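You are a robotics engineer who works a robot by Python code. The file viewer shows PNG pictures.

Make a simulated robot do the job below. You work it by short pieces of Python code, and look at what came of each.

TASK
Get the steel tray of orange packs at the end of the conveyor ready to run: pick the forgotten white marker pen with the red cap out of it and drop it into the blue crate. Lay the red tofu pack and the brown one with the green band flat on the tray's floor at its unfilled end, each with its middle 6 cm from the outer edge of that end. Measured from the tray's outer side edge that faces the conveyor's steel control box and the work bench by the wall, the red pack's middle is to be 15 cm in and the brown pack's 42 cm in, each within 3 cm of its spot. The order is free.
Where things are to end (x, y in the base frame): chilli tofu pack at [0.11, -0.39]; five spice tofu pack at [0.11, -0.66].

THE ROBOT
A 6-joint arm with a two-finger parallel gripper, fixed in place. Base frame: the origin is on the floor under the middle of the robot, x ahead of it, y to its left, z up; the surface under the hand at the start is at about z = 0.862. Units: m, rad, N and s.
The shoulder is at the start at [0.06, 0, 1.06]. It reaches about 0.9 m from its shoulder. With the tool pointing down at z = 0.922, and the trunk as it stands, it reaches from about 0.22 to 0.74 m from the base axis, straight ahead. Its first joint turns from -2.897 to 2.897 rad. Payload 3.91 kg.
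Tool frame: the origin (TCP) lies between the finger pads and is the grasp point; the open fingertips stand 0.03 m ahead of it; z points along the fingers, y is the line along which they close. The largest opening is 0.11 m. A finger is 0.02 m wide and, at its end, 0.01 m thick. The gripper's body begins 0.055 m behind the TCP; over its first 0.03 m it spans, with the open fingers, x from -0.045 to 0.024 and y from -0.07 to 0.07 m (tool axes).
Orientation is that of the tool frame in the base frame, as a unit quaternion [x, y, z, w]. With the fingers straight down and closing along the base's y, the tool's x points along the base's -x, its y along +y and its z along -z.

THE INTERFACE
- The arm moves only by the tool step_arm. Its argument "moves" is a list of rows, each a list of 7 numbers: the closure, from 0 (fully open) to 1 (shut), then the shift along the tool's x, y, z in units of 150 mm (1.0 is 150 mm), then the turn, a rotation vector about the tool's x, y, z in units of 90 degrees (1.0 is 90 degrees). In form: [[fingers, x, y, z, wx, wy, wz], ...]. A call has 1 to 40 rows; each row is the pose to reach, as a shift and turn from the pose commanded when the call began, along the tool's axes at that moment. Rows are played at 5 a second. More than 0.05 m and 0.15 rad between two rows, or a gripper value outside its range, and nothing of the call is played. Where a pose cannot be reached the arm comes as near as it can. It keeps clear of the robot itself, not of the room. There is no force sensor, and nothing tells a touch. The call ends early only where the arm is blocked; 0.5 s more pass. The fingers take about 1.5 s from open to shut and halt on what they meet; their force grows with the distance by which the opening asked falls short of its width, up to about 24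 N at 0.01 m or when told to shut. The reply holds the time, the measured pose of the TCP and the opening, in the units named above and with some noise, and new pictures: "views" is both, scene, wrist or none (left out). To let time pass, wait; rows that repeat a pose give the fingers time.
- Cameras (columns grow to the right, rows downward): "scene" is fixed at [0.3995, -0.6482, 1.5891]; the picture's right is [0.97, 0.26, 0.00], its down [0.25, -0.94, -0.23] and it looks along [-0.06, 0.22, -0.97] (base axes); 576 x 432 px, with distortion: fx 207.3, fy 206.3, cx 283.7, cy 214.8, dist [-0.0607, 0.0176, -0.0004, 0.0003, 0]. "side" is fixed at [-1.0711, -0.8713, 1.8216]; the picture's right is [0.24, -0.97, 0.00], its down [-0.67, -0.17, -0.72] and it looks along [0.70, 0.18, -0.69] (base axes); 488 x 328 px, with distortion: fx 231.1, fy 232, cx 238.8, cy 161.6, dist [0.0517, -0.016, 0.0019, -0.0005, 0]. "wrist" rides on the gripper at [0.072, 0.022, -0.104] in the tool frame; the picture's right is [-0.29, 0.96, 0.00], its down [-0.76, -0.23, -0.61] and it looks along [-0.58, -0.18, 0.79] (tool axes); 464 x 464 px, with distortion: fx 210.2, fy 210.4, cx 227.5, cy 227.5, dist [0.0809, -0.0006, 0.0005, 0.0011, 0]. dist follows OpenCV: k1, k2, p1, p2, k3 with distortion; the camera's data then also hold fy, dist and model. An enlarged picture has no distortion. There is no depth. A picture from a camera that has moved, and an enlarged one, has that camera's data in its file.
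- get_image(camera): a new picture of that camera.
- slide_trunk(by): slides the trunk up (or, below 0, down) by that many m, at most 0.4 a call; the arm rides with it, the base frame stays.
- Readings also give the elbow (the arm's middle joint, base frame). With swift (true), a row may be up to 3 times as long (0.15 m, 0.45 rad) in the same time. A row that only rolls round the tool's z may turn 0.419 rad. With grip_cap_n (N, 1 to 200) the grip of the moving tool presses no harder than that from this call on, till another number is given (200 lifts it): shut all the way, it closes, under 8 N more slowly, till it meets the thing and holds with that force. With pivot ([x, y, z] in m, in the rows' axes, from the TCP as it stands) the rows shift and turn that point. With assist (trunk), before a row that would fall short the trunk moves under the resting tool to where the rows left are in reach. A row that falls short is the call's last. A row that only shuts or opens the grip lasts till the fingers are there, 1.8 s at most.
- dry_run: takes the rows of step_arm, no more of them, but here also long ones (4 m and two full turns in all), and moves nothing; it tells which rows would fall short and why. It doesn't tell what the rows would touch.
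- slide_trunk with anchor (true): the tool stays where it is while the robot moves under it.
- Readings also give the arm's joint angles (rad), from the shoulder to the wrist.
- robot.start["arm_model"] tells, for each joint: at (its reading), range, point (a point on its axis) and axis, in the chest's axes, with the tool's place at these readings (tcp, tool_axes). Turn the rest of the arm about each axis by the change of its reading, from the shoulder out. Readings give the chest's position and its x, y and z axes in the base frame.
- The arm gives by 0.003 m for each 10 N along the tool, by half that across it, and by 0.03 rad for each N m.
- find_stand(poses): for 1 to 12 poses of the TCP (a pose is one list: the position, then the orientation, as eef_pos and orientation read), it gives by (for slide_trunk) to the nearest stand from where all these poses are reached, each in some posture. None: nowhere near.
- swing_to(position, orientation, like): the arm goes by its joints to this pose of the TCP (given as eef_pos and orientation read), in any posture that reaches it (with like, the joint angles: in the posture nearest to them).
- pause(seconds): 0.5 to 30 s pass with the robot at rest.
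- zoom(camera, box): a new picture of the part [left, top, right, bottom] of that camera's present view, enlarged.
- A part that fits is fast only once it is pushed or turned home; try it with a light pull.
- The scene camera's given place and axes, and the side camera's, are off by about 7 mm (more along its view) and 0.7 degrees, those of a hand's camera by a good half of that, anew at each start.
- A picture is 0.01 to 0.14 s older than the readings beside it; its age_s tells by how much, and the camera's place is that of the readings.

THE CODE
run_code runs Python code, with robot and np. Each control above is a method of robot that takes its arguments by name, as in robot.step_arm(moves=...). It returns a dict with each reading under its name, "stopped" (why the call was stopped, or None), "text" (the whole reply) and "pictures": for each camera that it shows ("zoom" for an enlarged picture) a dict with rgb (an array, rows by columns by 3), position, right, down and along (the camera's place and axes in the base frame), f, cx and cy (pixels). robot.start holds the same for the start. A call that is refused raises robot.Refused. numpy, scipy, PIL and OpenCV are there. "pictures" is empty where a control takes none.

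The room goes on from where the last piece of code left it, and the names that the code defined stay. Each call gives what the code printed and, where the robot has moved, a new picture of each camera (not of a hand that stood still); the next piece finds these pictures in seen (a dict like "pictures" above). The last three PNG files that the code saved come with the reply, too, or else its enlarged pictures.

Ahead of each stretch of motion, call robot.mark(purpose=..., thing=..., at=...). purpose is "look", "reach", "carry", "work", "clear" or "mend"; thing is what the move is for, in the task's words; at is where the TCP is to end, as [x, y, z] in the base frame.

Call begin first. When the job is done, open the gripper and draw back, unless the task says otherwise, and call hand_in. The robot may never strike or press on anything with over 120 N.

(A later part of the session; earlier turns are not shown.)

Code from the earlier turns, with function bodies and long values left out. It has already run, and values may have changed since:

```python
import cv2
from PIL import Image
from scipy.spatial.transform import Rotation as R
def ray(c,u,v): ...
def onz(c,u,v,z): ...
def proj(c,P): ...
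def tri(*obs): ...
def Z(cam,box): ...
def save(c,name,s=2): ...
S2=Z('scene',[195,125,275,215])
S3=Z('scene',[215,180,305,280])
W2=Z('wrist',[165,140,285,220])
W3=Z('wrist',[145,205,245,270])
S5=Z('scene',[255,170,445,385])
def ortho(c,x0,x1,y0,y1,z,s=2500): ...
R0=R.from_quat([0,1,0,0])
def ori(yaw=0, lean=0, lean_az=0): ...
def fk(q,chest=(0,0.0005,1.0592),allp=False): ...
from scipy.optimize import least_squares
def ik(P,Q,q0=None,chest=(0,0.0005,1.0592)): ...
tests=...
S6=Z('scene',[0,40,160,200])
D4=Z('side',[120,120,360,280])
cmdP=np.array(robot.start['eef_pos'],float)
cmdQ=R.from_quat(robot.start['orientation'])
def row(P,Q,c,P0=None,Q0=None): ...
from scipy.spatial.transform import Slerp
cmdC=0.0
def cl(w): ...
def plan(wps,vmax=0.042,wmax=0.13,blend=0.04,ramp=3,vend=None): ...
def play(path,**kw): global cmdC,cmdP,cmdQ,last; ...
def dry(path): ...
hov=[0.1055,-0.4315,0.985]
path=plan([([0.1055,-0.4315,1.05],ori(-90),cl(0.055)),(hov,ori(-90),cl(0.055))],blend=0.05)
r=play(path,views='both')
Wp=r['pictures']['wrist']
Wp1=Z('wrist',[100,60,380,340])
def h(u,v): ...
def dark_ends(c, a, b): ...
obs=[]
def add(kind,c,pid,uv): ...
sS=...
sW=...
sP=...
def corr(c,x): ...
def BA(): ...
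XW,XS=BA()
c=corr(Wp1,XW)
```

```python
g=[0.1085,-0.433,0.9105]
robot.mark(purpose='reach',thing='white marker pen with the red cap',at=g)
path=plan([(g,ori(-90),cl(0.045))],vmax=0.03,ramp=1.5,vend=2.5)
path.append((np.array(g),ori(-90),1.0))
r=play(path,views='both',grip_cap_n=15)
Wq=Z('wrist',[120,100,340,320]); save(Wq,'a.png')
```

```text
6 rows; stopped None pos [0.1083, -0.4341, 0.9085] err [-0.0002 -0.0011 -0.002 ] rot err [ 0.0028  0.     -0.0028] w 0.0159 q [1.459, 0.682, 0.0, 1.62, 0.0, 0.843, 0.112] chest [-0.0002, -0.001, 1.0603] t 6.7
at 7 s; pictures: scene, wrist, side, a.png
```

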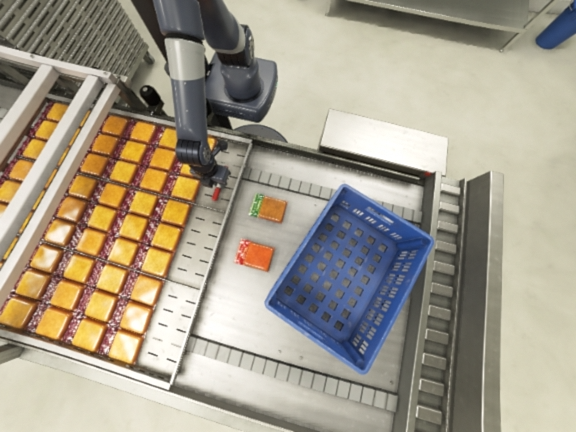

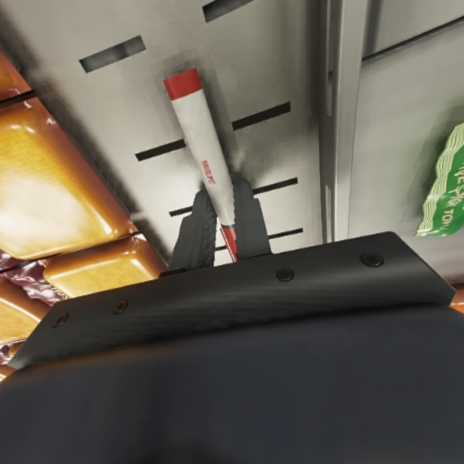

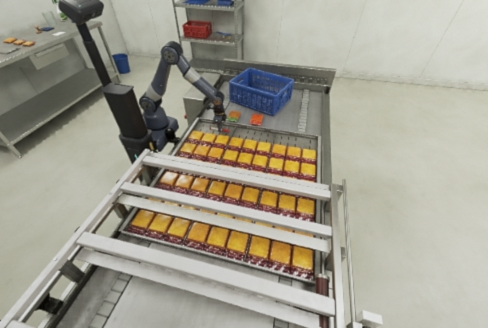

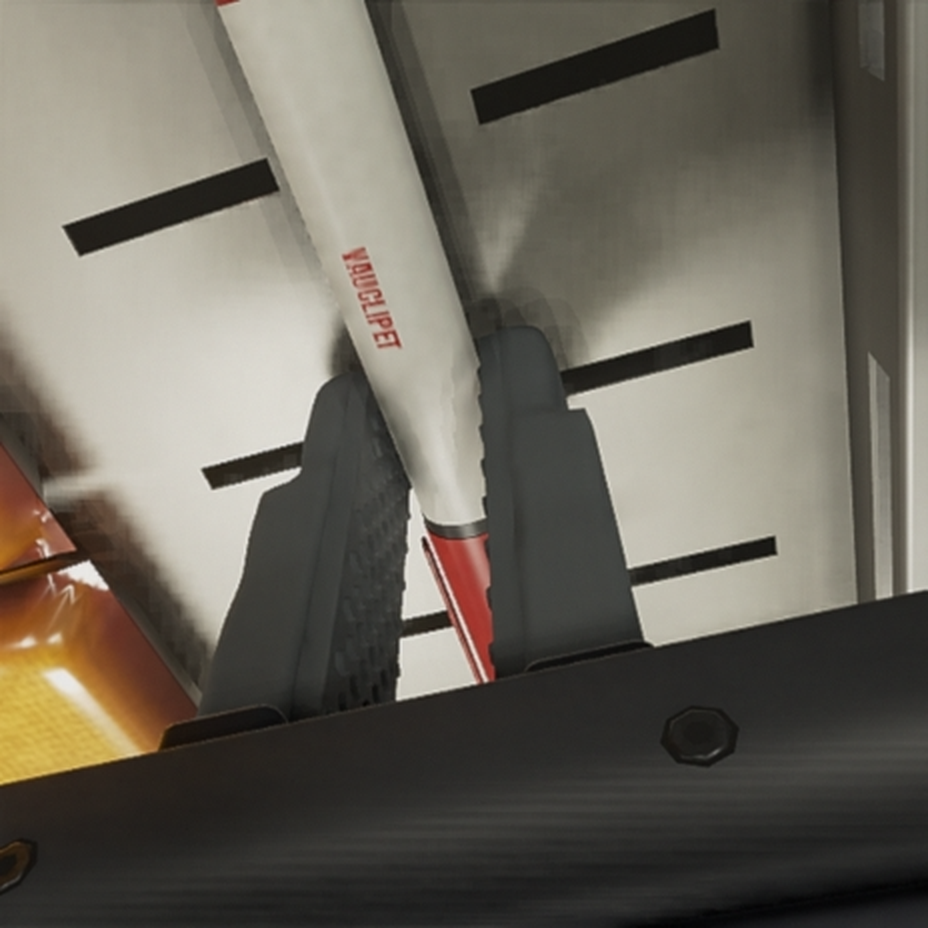

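```python
Wq0=r['pictures']['wrist']
for k,a,b in [('L3',h(70,240),h(274,175)),]:
    add('w',Wq,k,((a[0]+b[0])/2+0.6,(a[1]+b[1])/2))
add('w',Wq,'R3a',h(476,107)); add('w',Wq,'R3e',h(717,28)); add('w',Wq,'R4e',h(752,333))
XW,XS=BA()
cS5=corr(S5,XS)
for zz in (1.035,1.045,1.055):
    C=np.array([onz(cS5,*p,zz) for p in [(271,25),(452,135),(315,412),(114,263)]]); print(zz,C.round(3).tolist(),np.linalg.norm(C-np.roll(C,1,0),axis=1).round(3))
print('bottom D',onz(corr(W3,XW),45,365,0.862),onz(corr(W3,XW),300,369,0.862))
CR=np.array([onz(cS5,*p,1.045) for p in [(271,25),(452,135),(315,412),(114,263)]])
def handpts(w,held=None):
    pts=[]
    for s in(-1,1):
        for z in np.linspace(-0.055,0.03,6):
            for x in(-.01,.01):
                for y in (w/2,w/2+(0.01 if z>0.01 else 0.018)): pts.append([x,s*y,z,0])
    for x in(-.045,-.01,.024):
        for y in np.linspace(-.07,.07,8):
            for z in(-.055,-.085,-.12): pts.append([x,y,z,0])
    pts.append([.072,.022,-.104,.035]); pts+= [[0,0,z,.05] for z in(-.15,-.2)]
    if held is not None: pts+=held
    return np.array(pts)
def crate_clear(P,Q,pts):
    W=Q.apply(pts[:,:3])+P; best=9
    for i in range(4):
        a,b=CR[i,:2],CR[(i+1)%4,:2]; d=(b-a)/np.linalg.norm(b-a); n=np.array([d[1],-d[0]])
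        if (CR[:,:2].mean(0)-a)@n<0: n=-n
        s=(W[:,:2]-a)@d; t=(W[:,:2]-a)@n
        ds=np.maximum(0,np.maximum(-s,s-np.linalg.norm(b-a))); dt=np.maximum(0,np.maximum(-t,t-0.018)); dz=np.maximum(0,W[:,2]-1.052)
        best=min(best,(np.sqrt(ds**2+dt**2+dz**2)-pts[:,3]).min())
    return round(best,3)
pen=[[x,0,0.022,0.01] for x in np.linspace(-.07,.07,8)]
Qd=ori(-65,22,-48); drop=[0.558,-0.545,1.04]
path=plan([([0.1085,-0.433,1.0],ori(-90),1),([0.36,-0.47,1.15],ori(-75,14,-48),1),([0.535,-0.52,1.145],Qd,1),(drop,Qd,1)],blend=0.06)
q=last['joint angles']
for P,Q,c in path:
    q,e=ik(P,Q,q); print(P.round(3),crate_clear(P,Q,handpts(0.016,pen)),q,e)
print(crate_clear(np.array(drop),Qd,handpts(0.06)))
dry(path)
```

```text
wrist [ 0.0001  0.0016 -0.0008 -0.0035  0.002   0.003 ] scene [ 0.0021 -0.0033  0.0073  0.0023  0.0013  0.0004] rms 0.35
L1 [ 0.0776 -0.3007  0.8799] [0.0012 0.0012 0.0036]
L3 [ 0.0781 -0.3906  0.879 ] [0.001  0.001  0.0034]
L4 [ 0.0779 -0.4357  0.8792] [0.001  0.001  0.0034]
L5 [ 0.078  -0.4811  0.8786] [0.0011 0.0013 0.0036]
L5a [ 0.062  -0.4808  0.8784] [0.001  0.0011 0.0034]
R3a [ 0.1249 -0.3907  0.8779] [0.0012 0.0011 0.0038]
R3e [ 0.1584 -0.3908  0.8775] [0.0016 0.0013 0.0048]
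R4a [ 0.1252 -0.4359  0.8777] [0.0012 0.0012 0.0037]
R4e [ 0.158  -0.4353  0.8797] [0.0015 0.0015 0.0041]
corner [ 0.1724 -0.2439  0.9125] [0.0016 0.0015 0.0036]
g1 [ 0.2399 -0.429   0.8804] [0.0016 0.0015 0.0036]
g2 [ 0.2394 -0.5128  0.8784] [0.0016 0.0015 0.0034]
r1 [ 0.2389 -0.599   0.8813] [0.0017 0.0017 0.0036]
screw [ 0.458  -0.4099  0.8651] [0.0025 0.0022 0.0039]
1.035 [[0.509, -0.378, 1.035], [0.781, -0.473, 1.035], [0.654, -0.848, 1.035], [0.377, -0.751, 1.035]] [0.396 0.288 0.396 0.293]
1.045 [[0.507, -0.383, 1.045], [0.774, -0.476, 1.045], [0.649, -0.844, 1.045], [0.378, -0.749, 1.045]] [0.388 0.283 0.388 0.288]
1.055 [[0.505, -0.388, 1.055], [0.768, -0.479, 1.055], [0.645, -0.84, 1.055], [0.378, -0.747, 1.055]] [0.381 0.278 0.381 0.282]
bottom D [ 0.39122493 -0.74804448  0.862     ] [ 0.45901133 -0.54646176  0.862     ]
[ 0.108 -0.433  0.917] 0.278 [1.461e+00 6.660e-01 0.000e+00 1.616e+00 1.000e-03 8.600e-01 1.100e-01] 0.0
[ 0.108 -0.433  0.937] 0.278 [1.461e+00 6.270e-01 0.000e+00 1.604e+00 1.000e-03 9.110e-01 1.100e-01] 0.0
[ 0.11  -0.433  0.97 ] 0.277 [1.458e+00 5.680e-01 0.000e+00 1.577e+00 1.000e-03 9.970e-01 1.120e-01] 0.0
[ 0.123 -0.435  1.002] 0.264 [1.431 0.521 0.    1.534 0.005 1.079 0.129] 0.0
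[ 0.151 -0.439  1.025] 0.239 [1.376 0.495 0.    1.494 0.02  1.115 0.143] 0.0
[ 0.185 -0.444  1.046] 0.212 [1.311 0.485 0.    1.442 0.031 1.146 0.169] 0.0
[ 0.219 -0.449  1.066] 0.189 [1.248 0.485 0.    1.379 0.039 1.177 0.196] 0.0
[ 0.253 -0.454  1.086] 0.172 [1.188 0.493 0.    1.306 0.044 1.209 0.22 ] 0.0
[ 0.287 -0.459  1.106] 0.141 [1.131 0.509 0.    1.223 0.047 1.242 0.243] 0.0
[ 0.321 -0.464  1.126] 0.117 [1.078 0.535 0.    1.128 0.047 1.277 0.263] 0.0
[ 0.356 -0.471  1.14 ] 0.098 [1.028 0.578 0.    1.025 0.046 1.303 0.28 ] 0.0
[ 0.393 -0.48   1.148] 0.086 [0.979 0.639 0.    0.914 0.037 1.32  0.294] 0.0
[ 0.431 -0.49   1.148] 0.07 [0.933 0.718 0.    0.792 0.027 1.332 0.303] 0.0
[ 0.469 -0.501  1.147] 0.052 [0.893 0.81  0.    0.646 0.016 1.355 0.308] 0.0
[ 0.505 -0.512  1.143] 0.037 [0.859 0.912 0.    0.484 0.006 1.384 0.304] 0.0
[ 0.531 -0.522  1.126] 0.022 [8.390e-01 1.002e+00 0.000e+00 3.720e-01 1.000e-03 1.383e+00 2.960e-01] 0.0
[ 0.545 -0.531  1.097] 0.02 [ 0.831  1.081  0.     0.313 -0.002  1.364  0.303] 0.0
[ 0.552 -0.539  1.065] 0.029 [ 0.831  1.129  0.     0.313 -0.002  1.315  0.304] 0.0
[ 0.557 -0.543  1.046] 0.029 [ 0.831  1.162  0.     0.304 -0.002  1.291  0.304] 0.0
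[ 0.558 -0.545  1.04 ] 0.023 [ 0.831  1.174  0.     0.3   -0.002  1.283  0.304] 0.0
0.023
every row is in reach
at 7 s; pictures: scene, wrist, side
```

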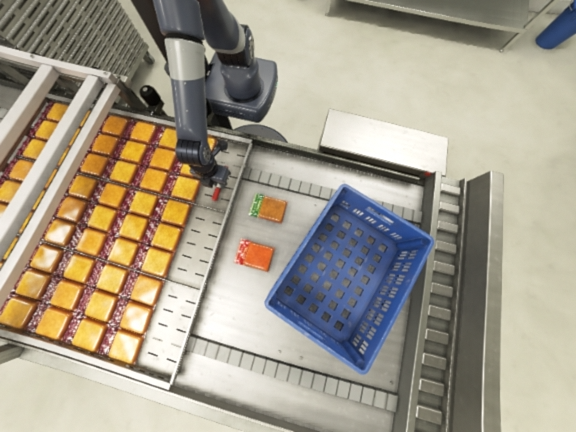

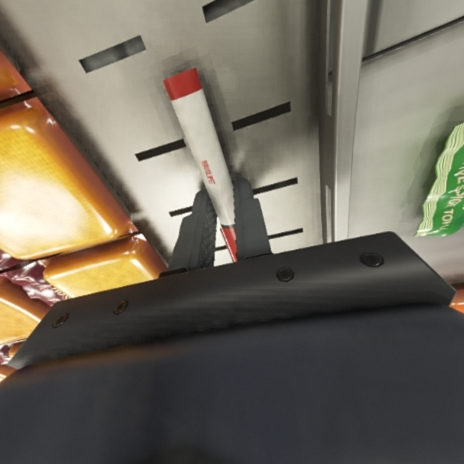

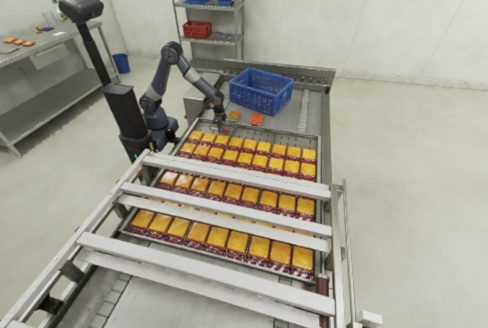

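```python
Qd=ori(-68,23,-47); drop=[0.563,-0.538,1.045]
path=plan([([0.1085,-0.433,1.0],ori(-90),1),([0.36,-0.46,1.16],ori(-77,14,-47),1),([0.548,-0.513,1.155],Qd,1),(drop,Qd,1)],blend=0.05)
q=last['joint angles']; cs=[];es=[];el=[]
for P,Q,c in path:
    q,e=ik(P,Q,q); cs.append(crate_clear(P,Q,handpts(0.016,pen))); es.append(e); el.append(q[3])
print(min(cs),max(es),min(el))
assert min(cs)>0.022 and max(es)<1e-3
robot.mark(purpose='carry',thing='white marker pen with the red cap',at=drop)
r=play(path,views='both')
Z('scene',[290,150,420,280]);Z('side',[200,40,310,130])
```

```text
0.025 0.0 0.31
20 rows; stopped None pos [0.5649, -0.5392, 1.0451] err [ 0.0019 -0.0012  0.0001] rot err [ 0.0023 -0.0012 -0.0045] w 0.0 q [0.819, 1.147, 0.0, 0.344, 0.0, 1.25, 0.372] chest [-0.0004, -0.0008, 1.0597] t 11.7
at 12 s; pictures: scene, wrist, side, 043_zoom.png, 044_zoom.png
```

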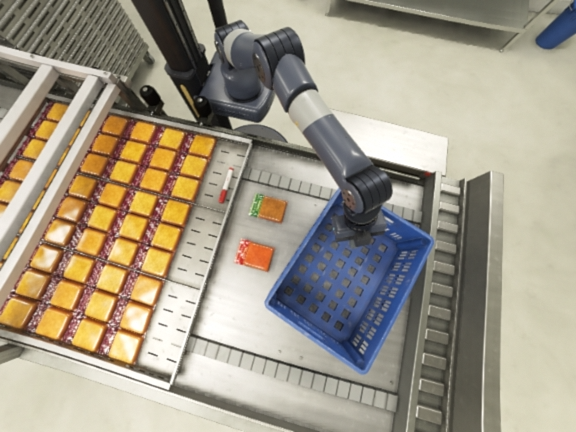

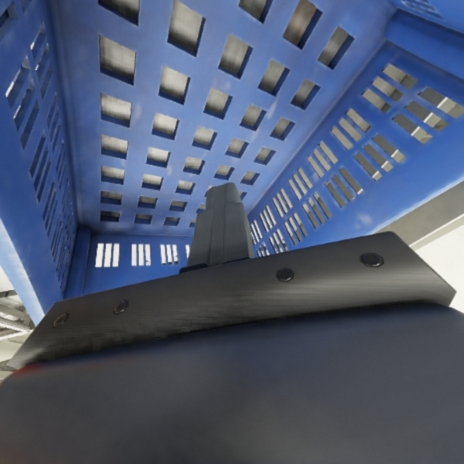

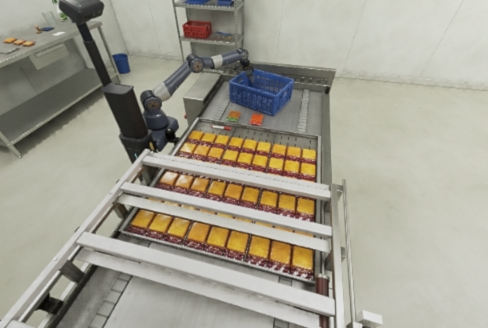

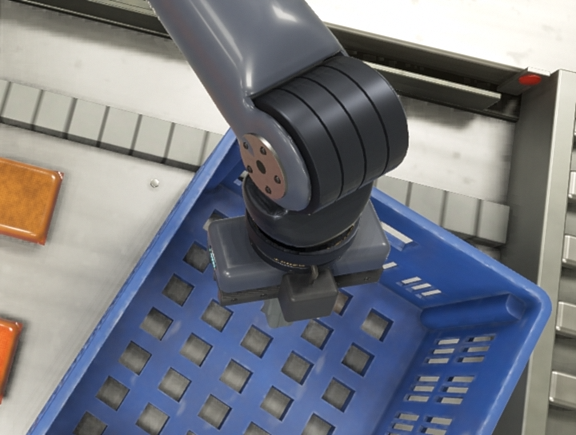

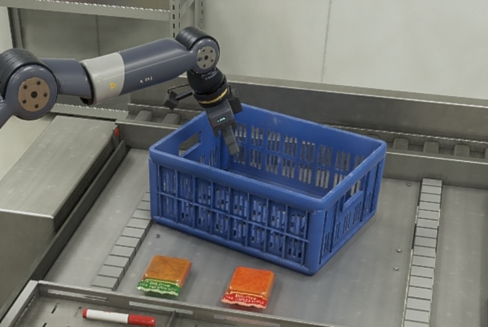

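```python
Wc=Z('wrist',[170,150,290,270]); S7=Z('scene',[200,150,260,215]); D5=Z('side',[195,110,255,150])
Wc_r=r
def crop(c,box,s):
    return Image.fromarray(c['rgb']).crop(box).resize(((box[2]-box[0])*s,(box[3]-box[1])*s),Image.BICUBIC)
W0=robot.start['pictures']['wrist']
im=Image.new('RGB',(1200,600)); im.paste(crop(W0,(115,190,175,250),10),(0,0)); im.paste(crop(W0,(290,140,350,200),10),(600,0)); im.save('a.png')
save(Wc,'b.png'); save(S7,'c.png')
```

```text
at 12 s; pictures: a.png, b.png, c.png
```

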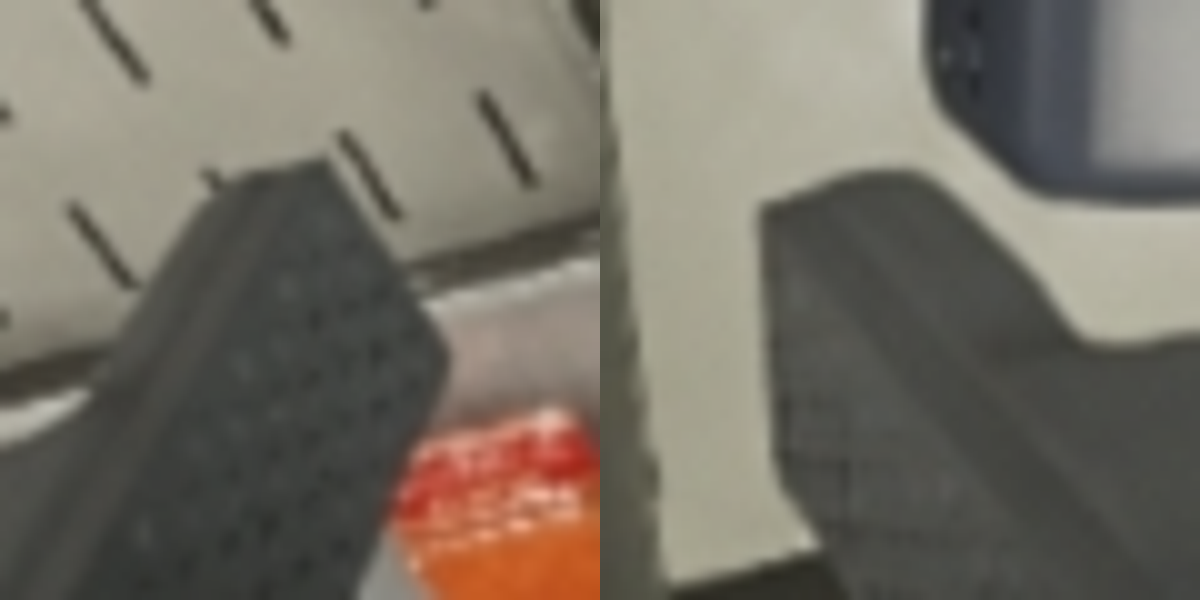

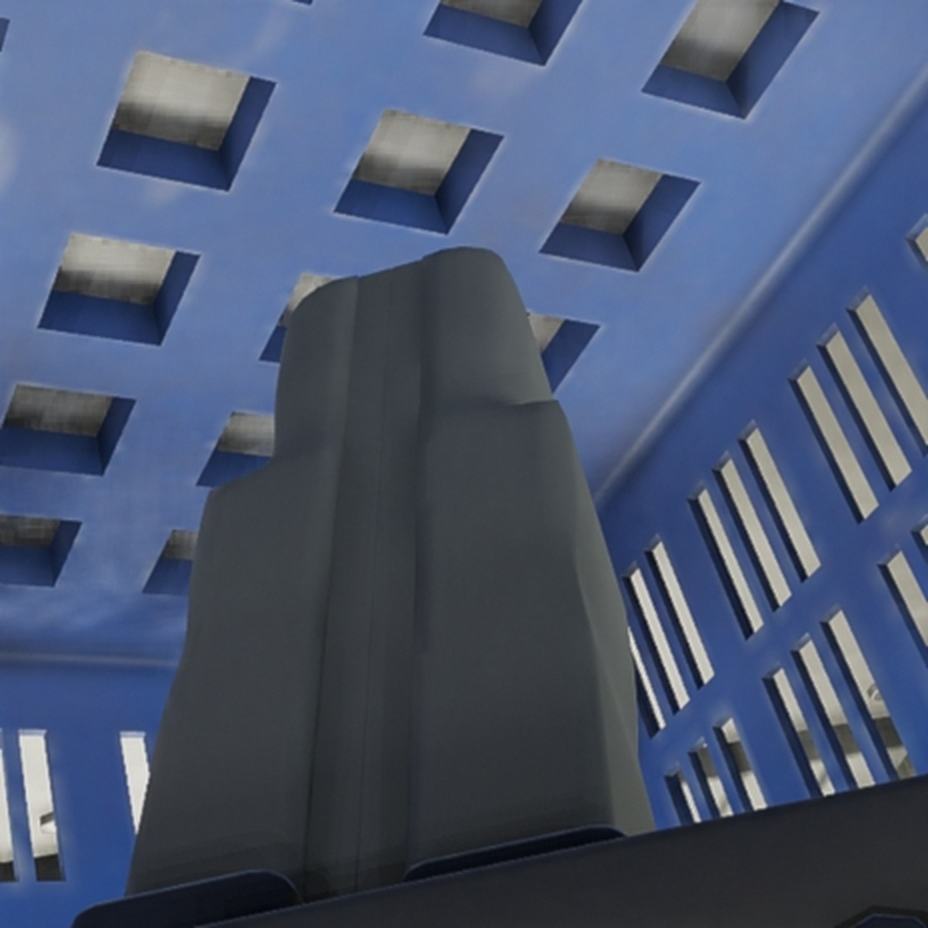

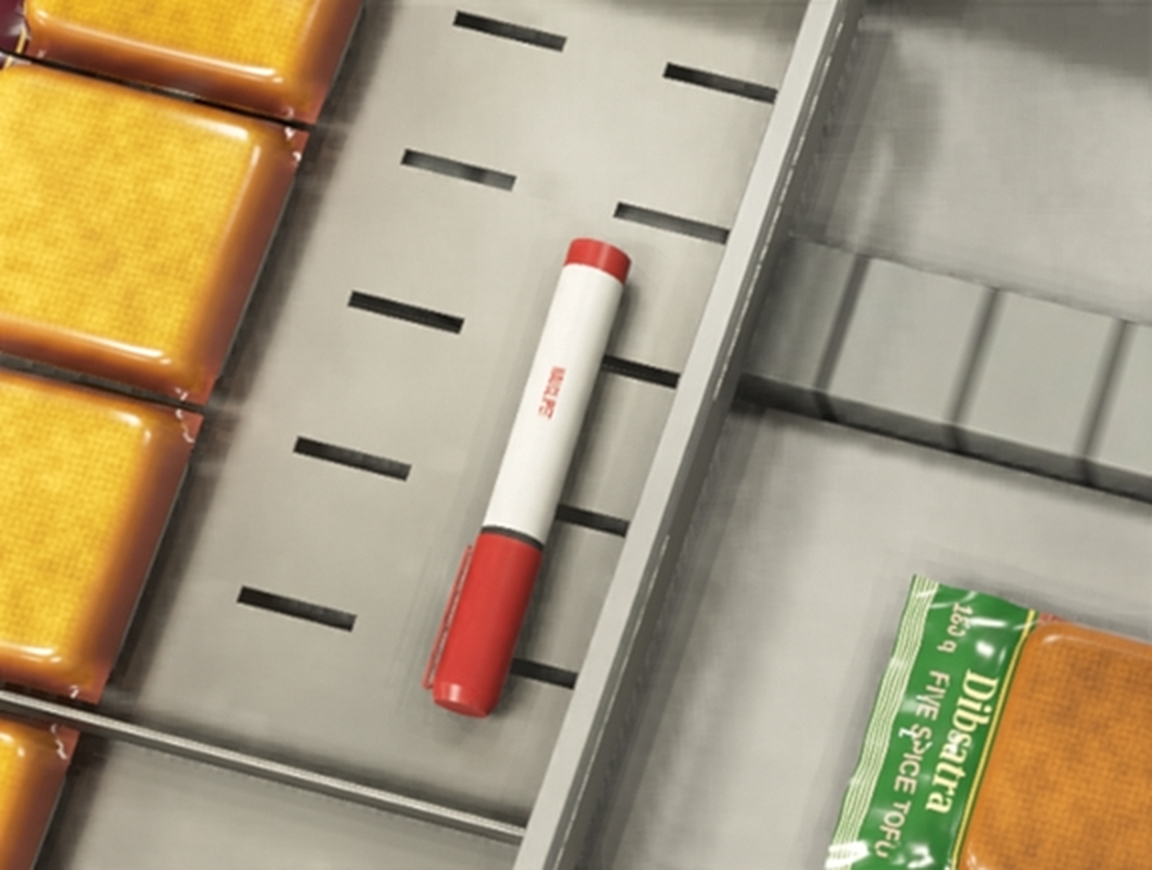

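```python
def camxy(c,u,v):
    o,d=ray(c,u,v); return np.array([d@c['right'],d@c['down'],d@c['along']])
# camera axes in the tool frame (nominal)
Bt=R0.inv().apply(np.array([W0['right'],W0['down'],W0['along']])).T
ct=R0.inv().apply(W0['position']-np.array(robot.start['eef_pos'])); print(Bt,ct)
F=[(W0,115+32.6-0.5,190+15.6-0.5,-1,0.1099),(W0,290+16.0-0.5,140+20.6-0.5,1,0.1099),(Wp1,*h(272,444),-1,0.0549),(Wp1,*h(544,367),1,0.0549),(Wc,*h(391,270),0,0.0)]
for c,u,v,s,w in F:
    d=Bt@camxy(c,u,v); 
    print(s,w,(ct+d*(0.03-ct[2])/d[2]).round(4))
# floor from the hover and the grasp views alone
for k,a,b in [('R3a',h(448,140),h(476,107)),('R3e',h(577,95),h(717,28)),('R4e',h(604,275),h(752,333)),('L3a',h(222,218),h(70,240)),('L3e',h(337,179),h(274,175)),('L4a',h(290,369),h(207,478))]:
    print(k,tri((Wp1,*a),(Wq,*b)),onz(Wp1,*a,0.872).round(4),onz(Wq,*b,0.872).round(4))
print(Wp1['position'],Wq['position'],W2['position'])
c=corr(S7,XS)
for p in [h(599,255),h(511,538),h(463,703)]: print('pen now',onz(c,*p,0.886).round(4))
for p in [h(350,298),h(463,325),h(616,209),h(730,236),h(668,70)]: print('slot',onz(c,*p,0.878).round(4))
for p in [h(730,232),h(762,232),h(575,684),h(607,684)]: print('rim',onz(c,*p,0.911).round(4))
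```

```text
[[-2.912e-01 -7.597e-01 -5.814e-01]
 [ 9.566e-01 -2.317e-01 -1.765e-01]
 [-7.000e-04 -6.077e-01  7.942e-01]] [ 0.0715  0.0215 -0.103 ]
-1 0.1099 [ 0.0109 -0.0581  0.03  ]
1 0.1099 [0.011  0.0545 0.03  ]
-1 0.0549 [ 0.0102 -0.0307  0.03  ]
1 0.0549 [0.0104 0.0269 0.03  ]
0 0.0 [ 0.0106 -0.002   0.03  ]
R3a (array([ 0.1247, -0.389 ,  0.8777]), [0.0003, 0.0003]) [ 0.1244 -0.3896  0.872 ] [ 0.1248 -0.3903  0.872 ]
R3e (array([ 0.1567, -0.3877,  0.8842]), [0.0001, 0.0001]) [ 0.1583 -0.3895  0.872 ] [ 0.1593 -0.3902  0.872 ]
R4e (array([ 0.1575, -0.433 ,  0.8799]), [0.0003, 0.0003]) [ 0.1583 -0.4359  0.872 ] [ 0.1594 -0.4372  0.872 ]
L3a (array([ 0.0607, -0.3893,  0.8765]), [0.0002, 0.0002]) [ 0.0592 -0.3897  0.872 ] [ 0.0584 -0.3904  0.872 ]
L3e (array([ 0.0941, -0.3895,  0.8762]), [0.0003, 0.0003]) [ 0.0933 -0.3898  0.872 ] [ 0.0931 -0.3906  0.872 ]
L4a (array([ 0.0611, -0.4347,  0.8765]), [0.0003, 0.0003]) [ 0.0595 -0.4361  0.872 ] [ 0.0591 -0.4373  0.872 ]
[ 0.1277 -0.3596  1.0869] [ 0.1306 -0.361   1.0133] [-0.1215 -0.2995  1.4213]
pen now [ 0.1275 -0.3627  0.886 ]
pen now [ 0.1307 -0.4481  0.886 ]
pen now [ 0.1333 -0.4957  0.886 ]
slot [ 0.0611 -0.39    0.878 ]
slot [ 0.0943 -0.3895  0.878 ]
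slot [ 0.1246 -0.3448  0.878 ]
slot [ 0.1582 -0.3444  0.878 ]
slot [ 0.1253 -0.2997  0.878 ]
rim [ 0.1692 -0.3573  0.911 ]
rim [ 0.1775 -0.3551  0.911 ]
rim [ 0.1691 -0.4887  0.911 ]
rim [ 0.1771 -0.4865  0.911 ]
at 12 s; pictures: none, as the robot has not moved
```

```python
def silh(c,Lp,Rp):
    ns=[]
    for a,b in (Lp,Rp):
        n=np.cross(ray(c,*a)[1],ray(c,*b)[1]); ns.append(n/np.linalg.norm(n))
    ang=np.arccos(abs(ns[0]@ns[1])); ax=np.cross(*ns); ax/=np.linalg.norm(ax)
    return ang,ax
def edge(c,a,b,wd=5):
    g=cv2.GaussianBlur(c['rgb'].astype('f4'),(0,0),0.7); a=np.array(a);b=np.array(b); d=(b-a)/np.linalg.norm(b-a); n=np.array([-d[1],d[0]]); out=[]
    ts=np.arange(-wd,wd,0.1)
    for s in np.linspace(0,1,25):
        p=a+(b-a)*s; pts=(p[None]+ts[:,None]*n).astype('f4')
        v=cv2.remap(g,pts[:,0][None],pts[:,1][None],cv2.INTER_CUBIC)[0]
        gr=np.linalg.norm(v[6:]-v[:-6],axis=1); out.append((s,ts[3:-3][gr.argmax()]))
    out=np.array(out); m=np.ones(len(out),bool)
    for _ in range(3):
        pf=np.polyfit(out[m,0],out[m,1],1); e=abs(np.polyval(pf,out[:,0])-out[:,1]); m=e<max(0.4,np.percentile(e,70))
    return a+n*pf[1], b+n*(pf[0]+pf[1])
aH=silh(Wp1,edge(Wp1,h(328,85),h(422,380),3),edge(Wp1,h(395,62),h(478,365),3))
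aG=silh(Wq,edge(Wq,h(224,20),h(355,355),3),edge(Wq,h(367,5),h(474,335),3))
aS=silh(S7,edge(S7,h(562,275),h(484,520),3),edge(S7,h(622,295),h(545,535),3))
print(aH,aG,aS)
o=S7['position']; dS=np.hypot(o[0]-0.13,o[2]-0.007-0.886); rad=dS*np.sin(aS[0]/2); print('radius',rad)
for a,c in((aH,Wp1),(aG,Wq)):
    d=rad/np.sin(a[0]/2); print('dist',d,'axis z',c['position'][2]-np.sqrt(d*d-0.021**2))
Image.fromarray(Wq0['rgb']).crop((140,40,320,270)).resize((900,1150),Image.LANCZOS).save('a.png')
crop(S2,(150,180,300,390),5).save('b.png')
```

```text
(np.float64(0.08407657116883407), array([-0.00155078, -0.9990182 , -0.04427442])) (np.float64(0.1318294674253076), array([ 0.00633935, -0.99995429,  0.00715805])) (np.float64(0.022730208571493302), array([ 0.04910841, -0.99849941,  0.02423396]))
radius 0.008483283156248177
dist 0.20185842947390156 axis z 0.8861368919605245
dist 0.12879410647229025 axis z 0.886229461077732
at 12 s; pictures: a.png, b.png
```

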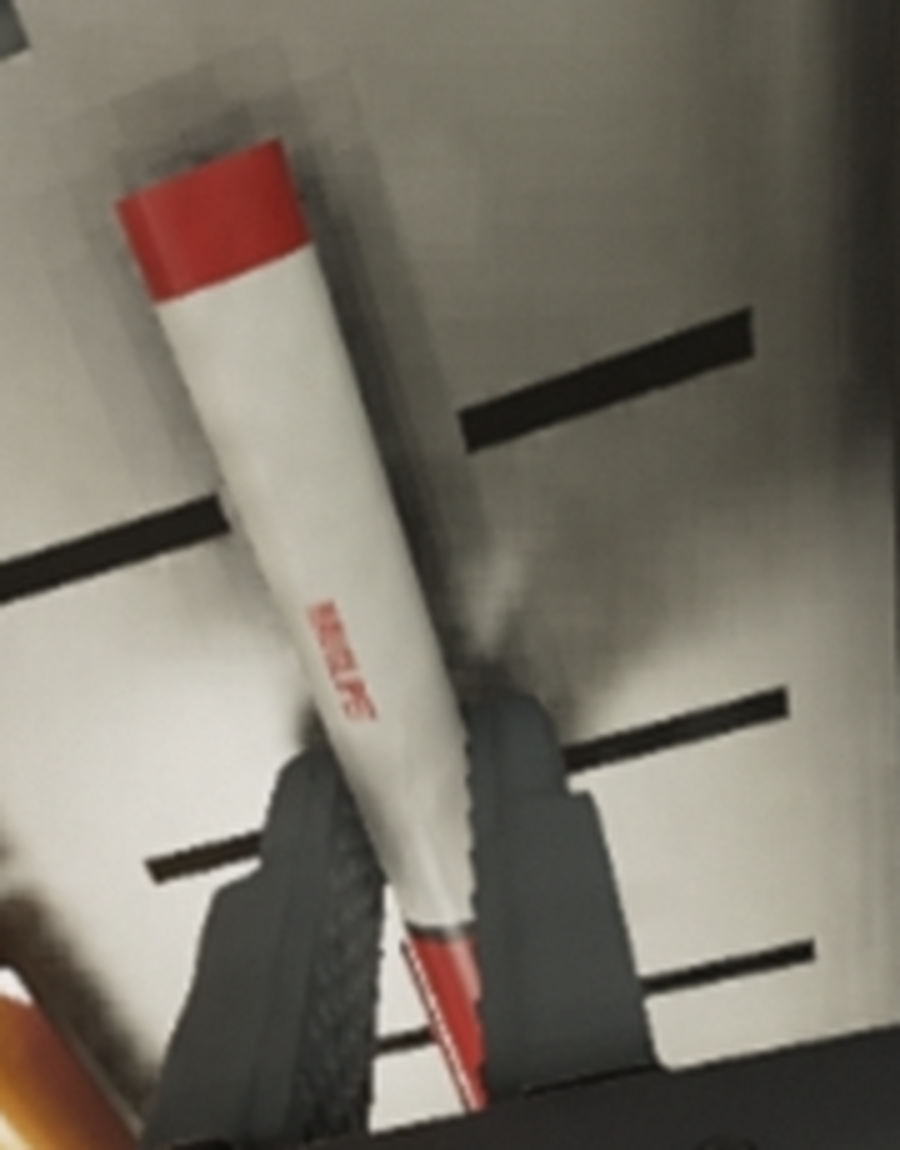

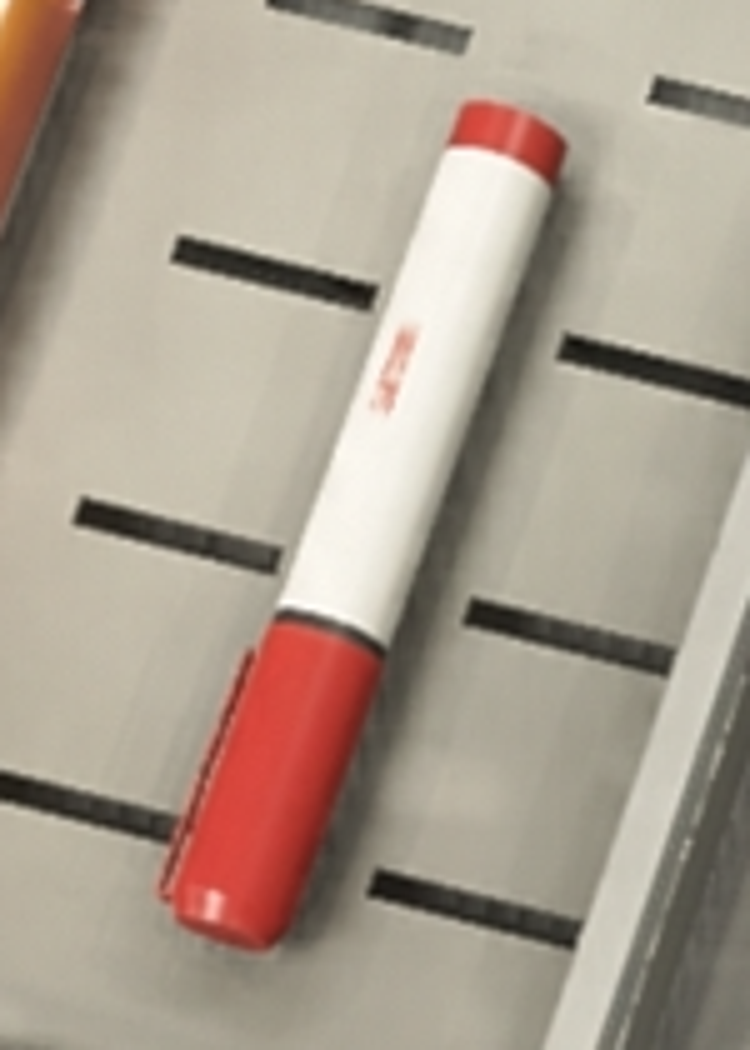

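```python
for p in [(290,320),(520,300),(275,455),(210,492),(555,402),(185,650),(610,560),(130,890),(650,830)]:
    d=Bt@camxy(Wc,*h(*p)); print(p,(ct+d*(0.0106-ct[0])/d[0]).round(4))
Qp=ori(-87.5); hov=[0.130,-0.432,0.965]
path=plan([([0.548,-0.513,1.135],Qd,cl(0.01)),([0.38,-0.465,1.14],ori(-77,14,-47),cl(0.034)),([0.130,-0.432,1.03],Qp,cl(0.034)),(hov,Qp,cl(0.034))],blend=0.05)
q=last['joint angles']; cs=[];es=[];el=[]
for P,Q,c in path:
    q,e=ik(P,Q,q); cs.append(crate_clear(P,Q,handpts(0.11*(1-c)))); es.append(e); el.append(q[3])
print(min(cs),max(es),min(el))
assert min(cs)>0.02 and max(es)<1e-3
robot.mark(purpose='mend',thing='white marker pen with the red cap',at=[0.130,-0.432,0.906])
r=play(path,views='both')
Wh=Z('wrist',[110,40,350,280]); save(Wh,'a.png')
```

```text
(290, 320) [ 0.0106 -0.0112  0.0257]
(520, 300) [0.0106 0.0094 0.0177]
(275, 455) [ 0.0106 -0.0107  0.0035]
(210, 492) [ 0.0106 -0.0157  0.0005]
(555, 402) [0.0106 0.0114 0.0005]
(185, 650) [ 0.0106 -0.0151 -0.0186]
(610, 560) [ 0.0106  0.0138 -0.02  ]
(130, 890) [ 0.0106 -0.0156 -0.0398]
(650, 830) [ 0.0106  0.0139 -0.0436]
0.032 0.0 0.349
18 rows; stopped None pos [0.1317, -0.4322, 0.9652] err [ 0.0017 -0.0002  0.0002] rot err [-0.0014 -0.0014 -0.0012] w 0.033 q [1.407, 0.578, 0.0, 1.58, 0.0, 0.983, 0.12] chest [0.0001, -0.0002, 1.0599] t 16.2
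at 16 s; pictures: scene, wrist, side, a.png
```

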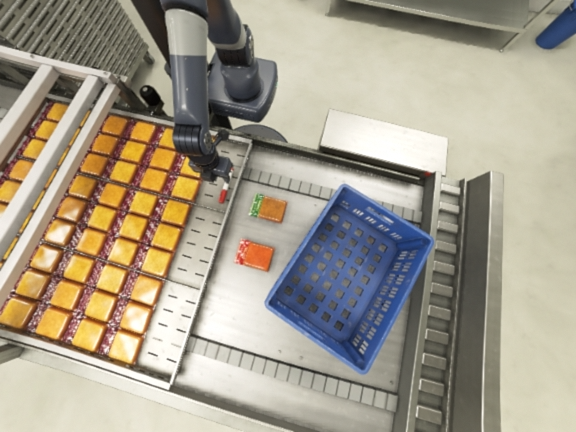

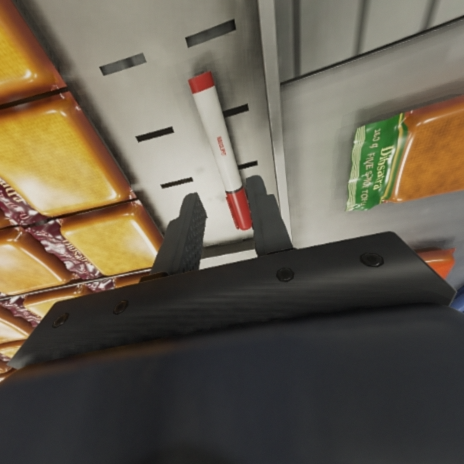

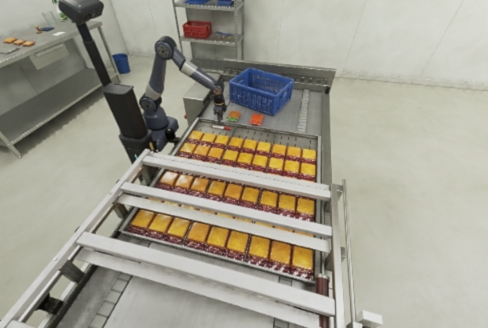

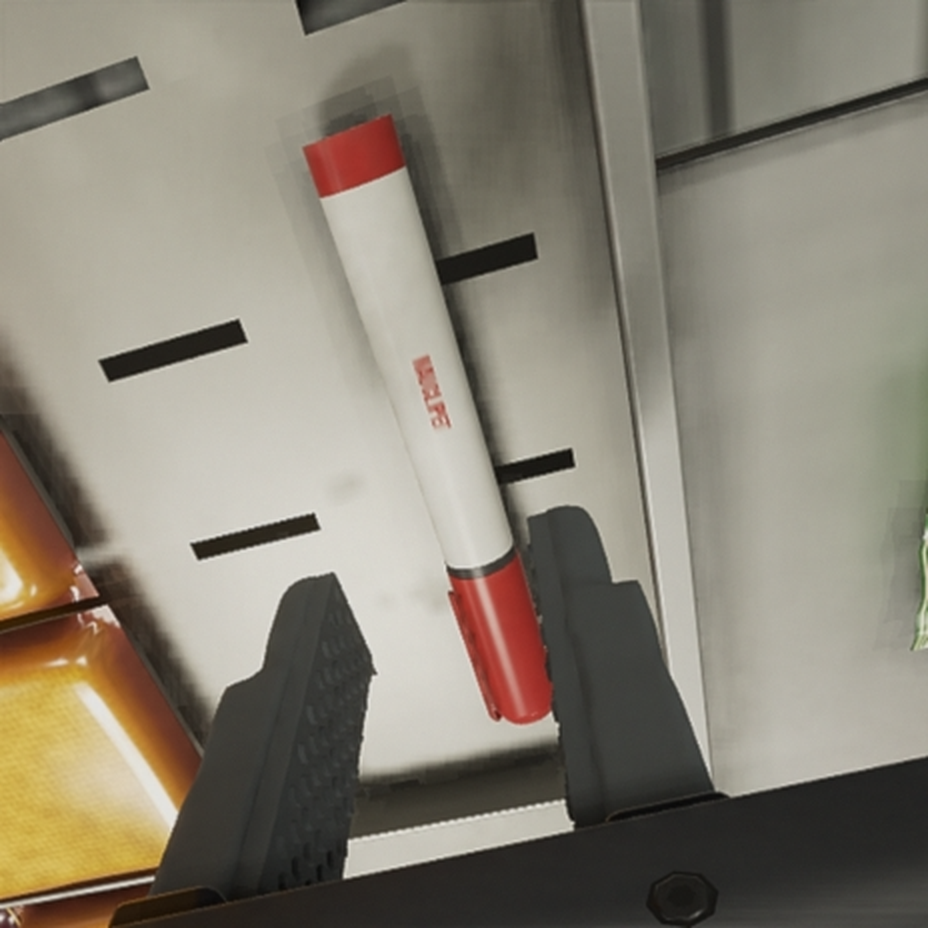

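```python
Lp=edge(Wh,h(322,205),h(443,555),3); Rp=edge(Wh,h(408,172),h(510,535),3)
a=silh(Wh,Lp,Rp); d=rad/np.sin(a[0]/2); print(a,d,Wh['position'],Wh['position'][2]-np.sqrt(d*d-0.02**2))
for p in [h(348,131),h(481,560),h(526,705)]: print('pen',onz(Wh,*p,0.8862).round(4))
for p in [h(333,573),h(375,672),h(527,518)]: print('tip',onz(Wh,*p,Wh['position'][2]-0.133).round(4))
for p in [h(582,10),h(638,10),h(640,480),h(680,480)]: print('rim',onz(Wh,*p,0.911).round(4))
for p in [h(104,371),h(243,331),h(195,551),h(317,521),h(535,246)]: print('slot',onz(Wh,*p,0.877).round(4))
```

```text
(np.float64(0.09198625407547505), array([ 0.04411165, -0.99877115,  0.0225909 ])) 0.18451180248785062 [ 0.1491 -0.3581  1.0691] 0.8856753417413143
pen [ 0.1283 -0.3616  0.8862]
pen [ 0.1317 -0.4503  0.8862]
pen [ 0.1335 -0.496   0.8862]
tip [ 0.1105 -0.4211  0.9361]
tip [ 0.1111 -0.4433  0.9361]
tip [ 0.1459 -0.4194  0.9361]
rim [ 0.1686 -0.3559  0.911 ]
rim [ 0.1765 -0.3579  0.911 ]
rim [ 0.1683 -0.4287  0.911 ]
rim [ 0.1759 -0.4307  0.911 ]
slot [ 0.0612 -0.3895  0.877 ]
slot [ 0.0941 -0.3895  0.877 ]
slot [ 0.0617 -0.4345  0.877 ]
slot [ 0.0943 -0.4346  0.877 ]
slot [ 0.1577 -0.3893  0.877 ]
at 16 s; pictures: none, as the robot has not moved
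```

```python
g=[0.132,-0.433,0.9063]
robot.mark(purpose='mend',thing='white marker pen with the red cap',at=g)
path=plan([(g,Qp,cl(0.034))],vmax=0.025,ramp=1.5,vend=2.5)
path.append((np.array(g),Qp,cl(0.034)))
path.append((np.array(g),Qp,1.0))
r=play(path,views='wrist',grip_cap_n=200)
Wq2=Z('wrist',[120,100,340,320]); save(Wq2,'a.png')
```

```text
7 rows; stopped None pos [0.1321, -0.4336, 0.9073] err [ 0.0001 -0.0006  0.001 ] rot err [-0.0014 -0.0014 -0.0012] w 0.0157 q [1.403, 0.693, 0.0, 1.609, 0.0, 0.838, 0.126] chest [-0.0001, -0.0001, 1.06] t 18.1
at 18 s; pictures: scene, wrist, side, a.png
```

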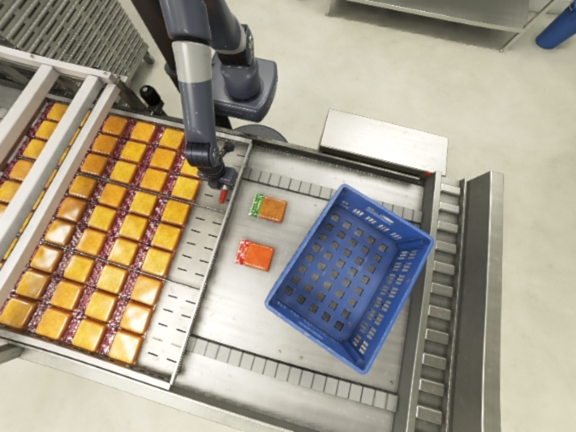

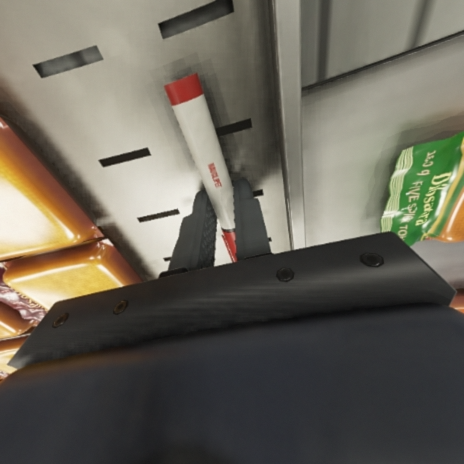

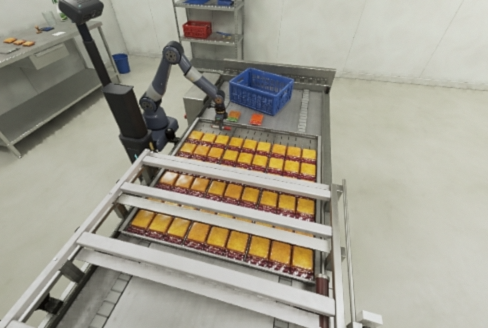

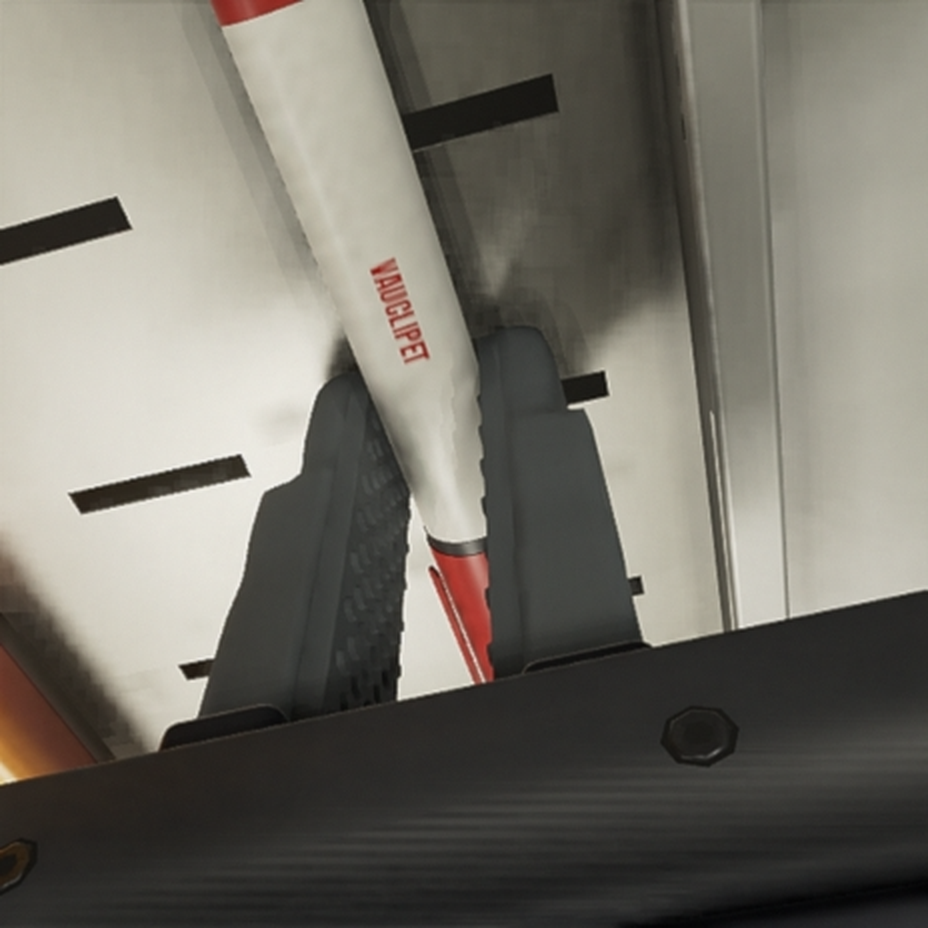

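```python
def pen_depth(c):
    Lp=edge(c,h(226,35),h(355,362),3); Rp=edge(c,h(367,5),h(474,335),3); a=silh(c,Lp,Rp); d=rad/np.sin(a[0]/2); return np.sqrt(d*d-0.021**2),a[1]
print('before',pen_depth(Wq2))
robot.mark(purpose='carry',thing='white marker pen with the red cap',at=drop)
r=play(plan([([0.132,-0.433,0.98],Qp,1.0)],vmax=0.03,ramp=2,vend=1.5),views='wrist')
Wq3=Z('wrist',[120,100,340,320]); save(Wq3,'a.png'); print('after',pen_depth(Wq3))
```

```text
before (np.float64(0.12442739825980503), array([ 4.30669521e-02, -9.99071730e-01,  9.56897261e-04]))
5 rows; stopped None pos [0.1322, -0.4333, 0.9789] err [ 0.0002 -0.0003 -0.0011] rot err [-0.0014 -0.0014 -0.0012] w 0.0157 q [1.403, 0.559, 0.0, 1.557, 0.0, 1.026, 0.126] chest [0.0001, -0.0002, 1.0599] t 19.5
after (np.float64(0.12537035430471094), array([ 0.04429398, -0.9990173 ,  0.00157457]))
at 20 s; pictures: scene, wrist, side, a.png
```

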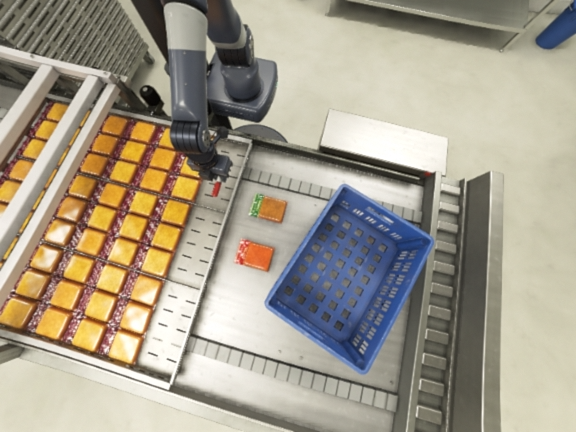

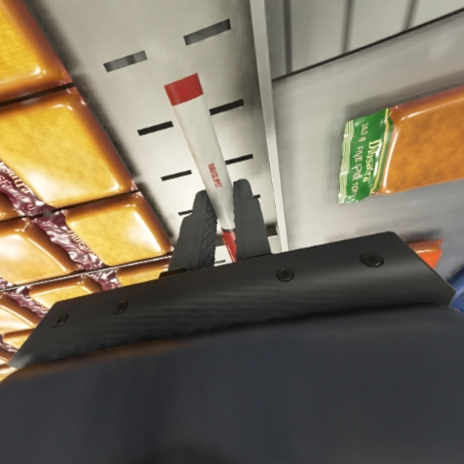

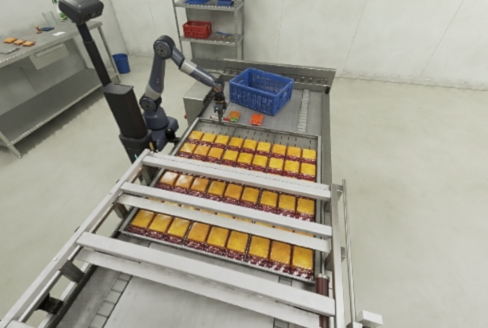

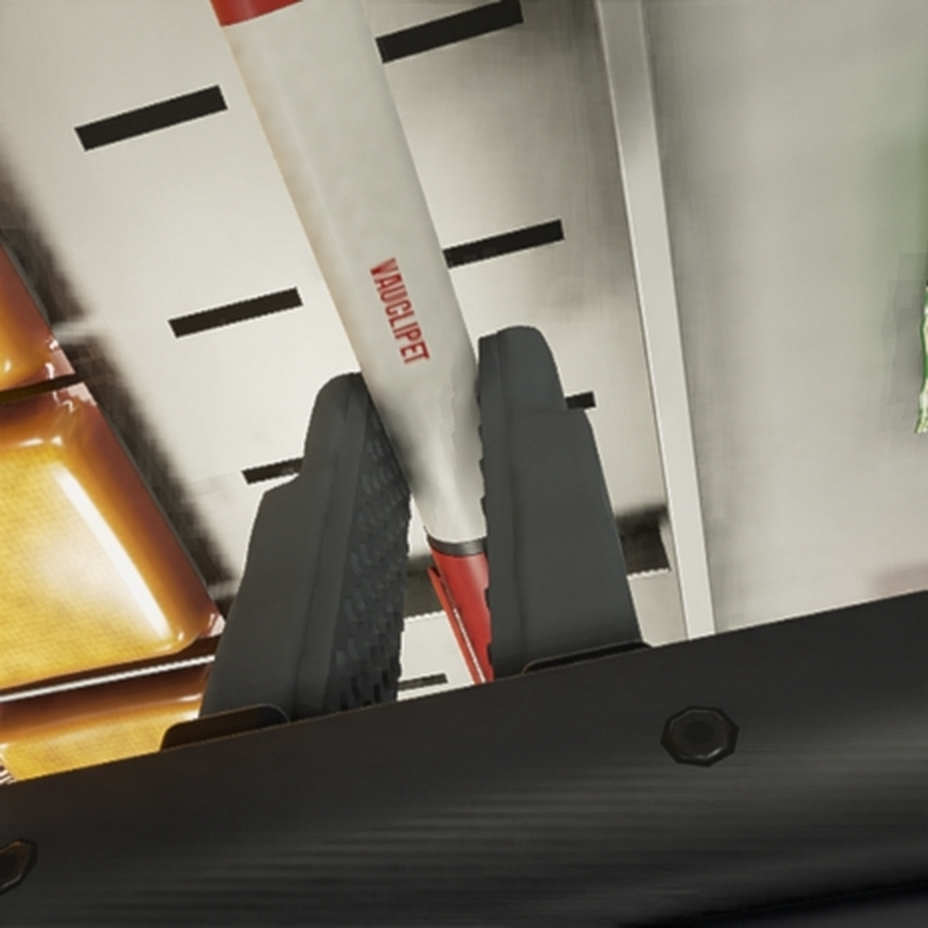

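```python
path=plan([([0.36,-0.46,1.16],ori(-77,14,-47),1),([0.546,-0.513,1.155],Qd,1),(drop,Qd,1)],blend=0.05)
q=last['joint angles']; cs=[];es=[];el=[]
for P,Q,c in path:
    q,e=ik(P,Q,q); cs.append(crate_clear(P,Q,handpts(0.016,pen))); es.append(e); el.append(q[3])
print(min(cs),max(es),min(el))
assert min(cs)>0.02 and max(es)<1e-3
r=play(path,views='wrist')
```

```text
0.025 0.0 0.32
18 rows; stopped None pos [0.5644, -0.5385, 1.0447] err [ 0.0014 -0.0005 -0.0003] rot err [-0.0019  0.002   0.0018] w 0.0157 q [0.817, 1.141, 0.0, 0.354, -0.003, 1.244, 0.367] chest [0.0017, -0.0007, 1.0589] t 24.1
at 24 s; pictures: scene, wrist, side
```

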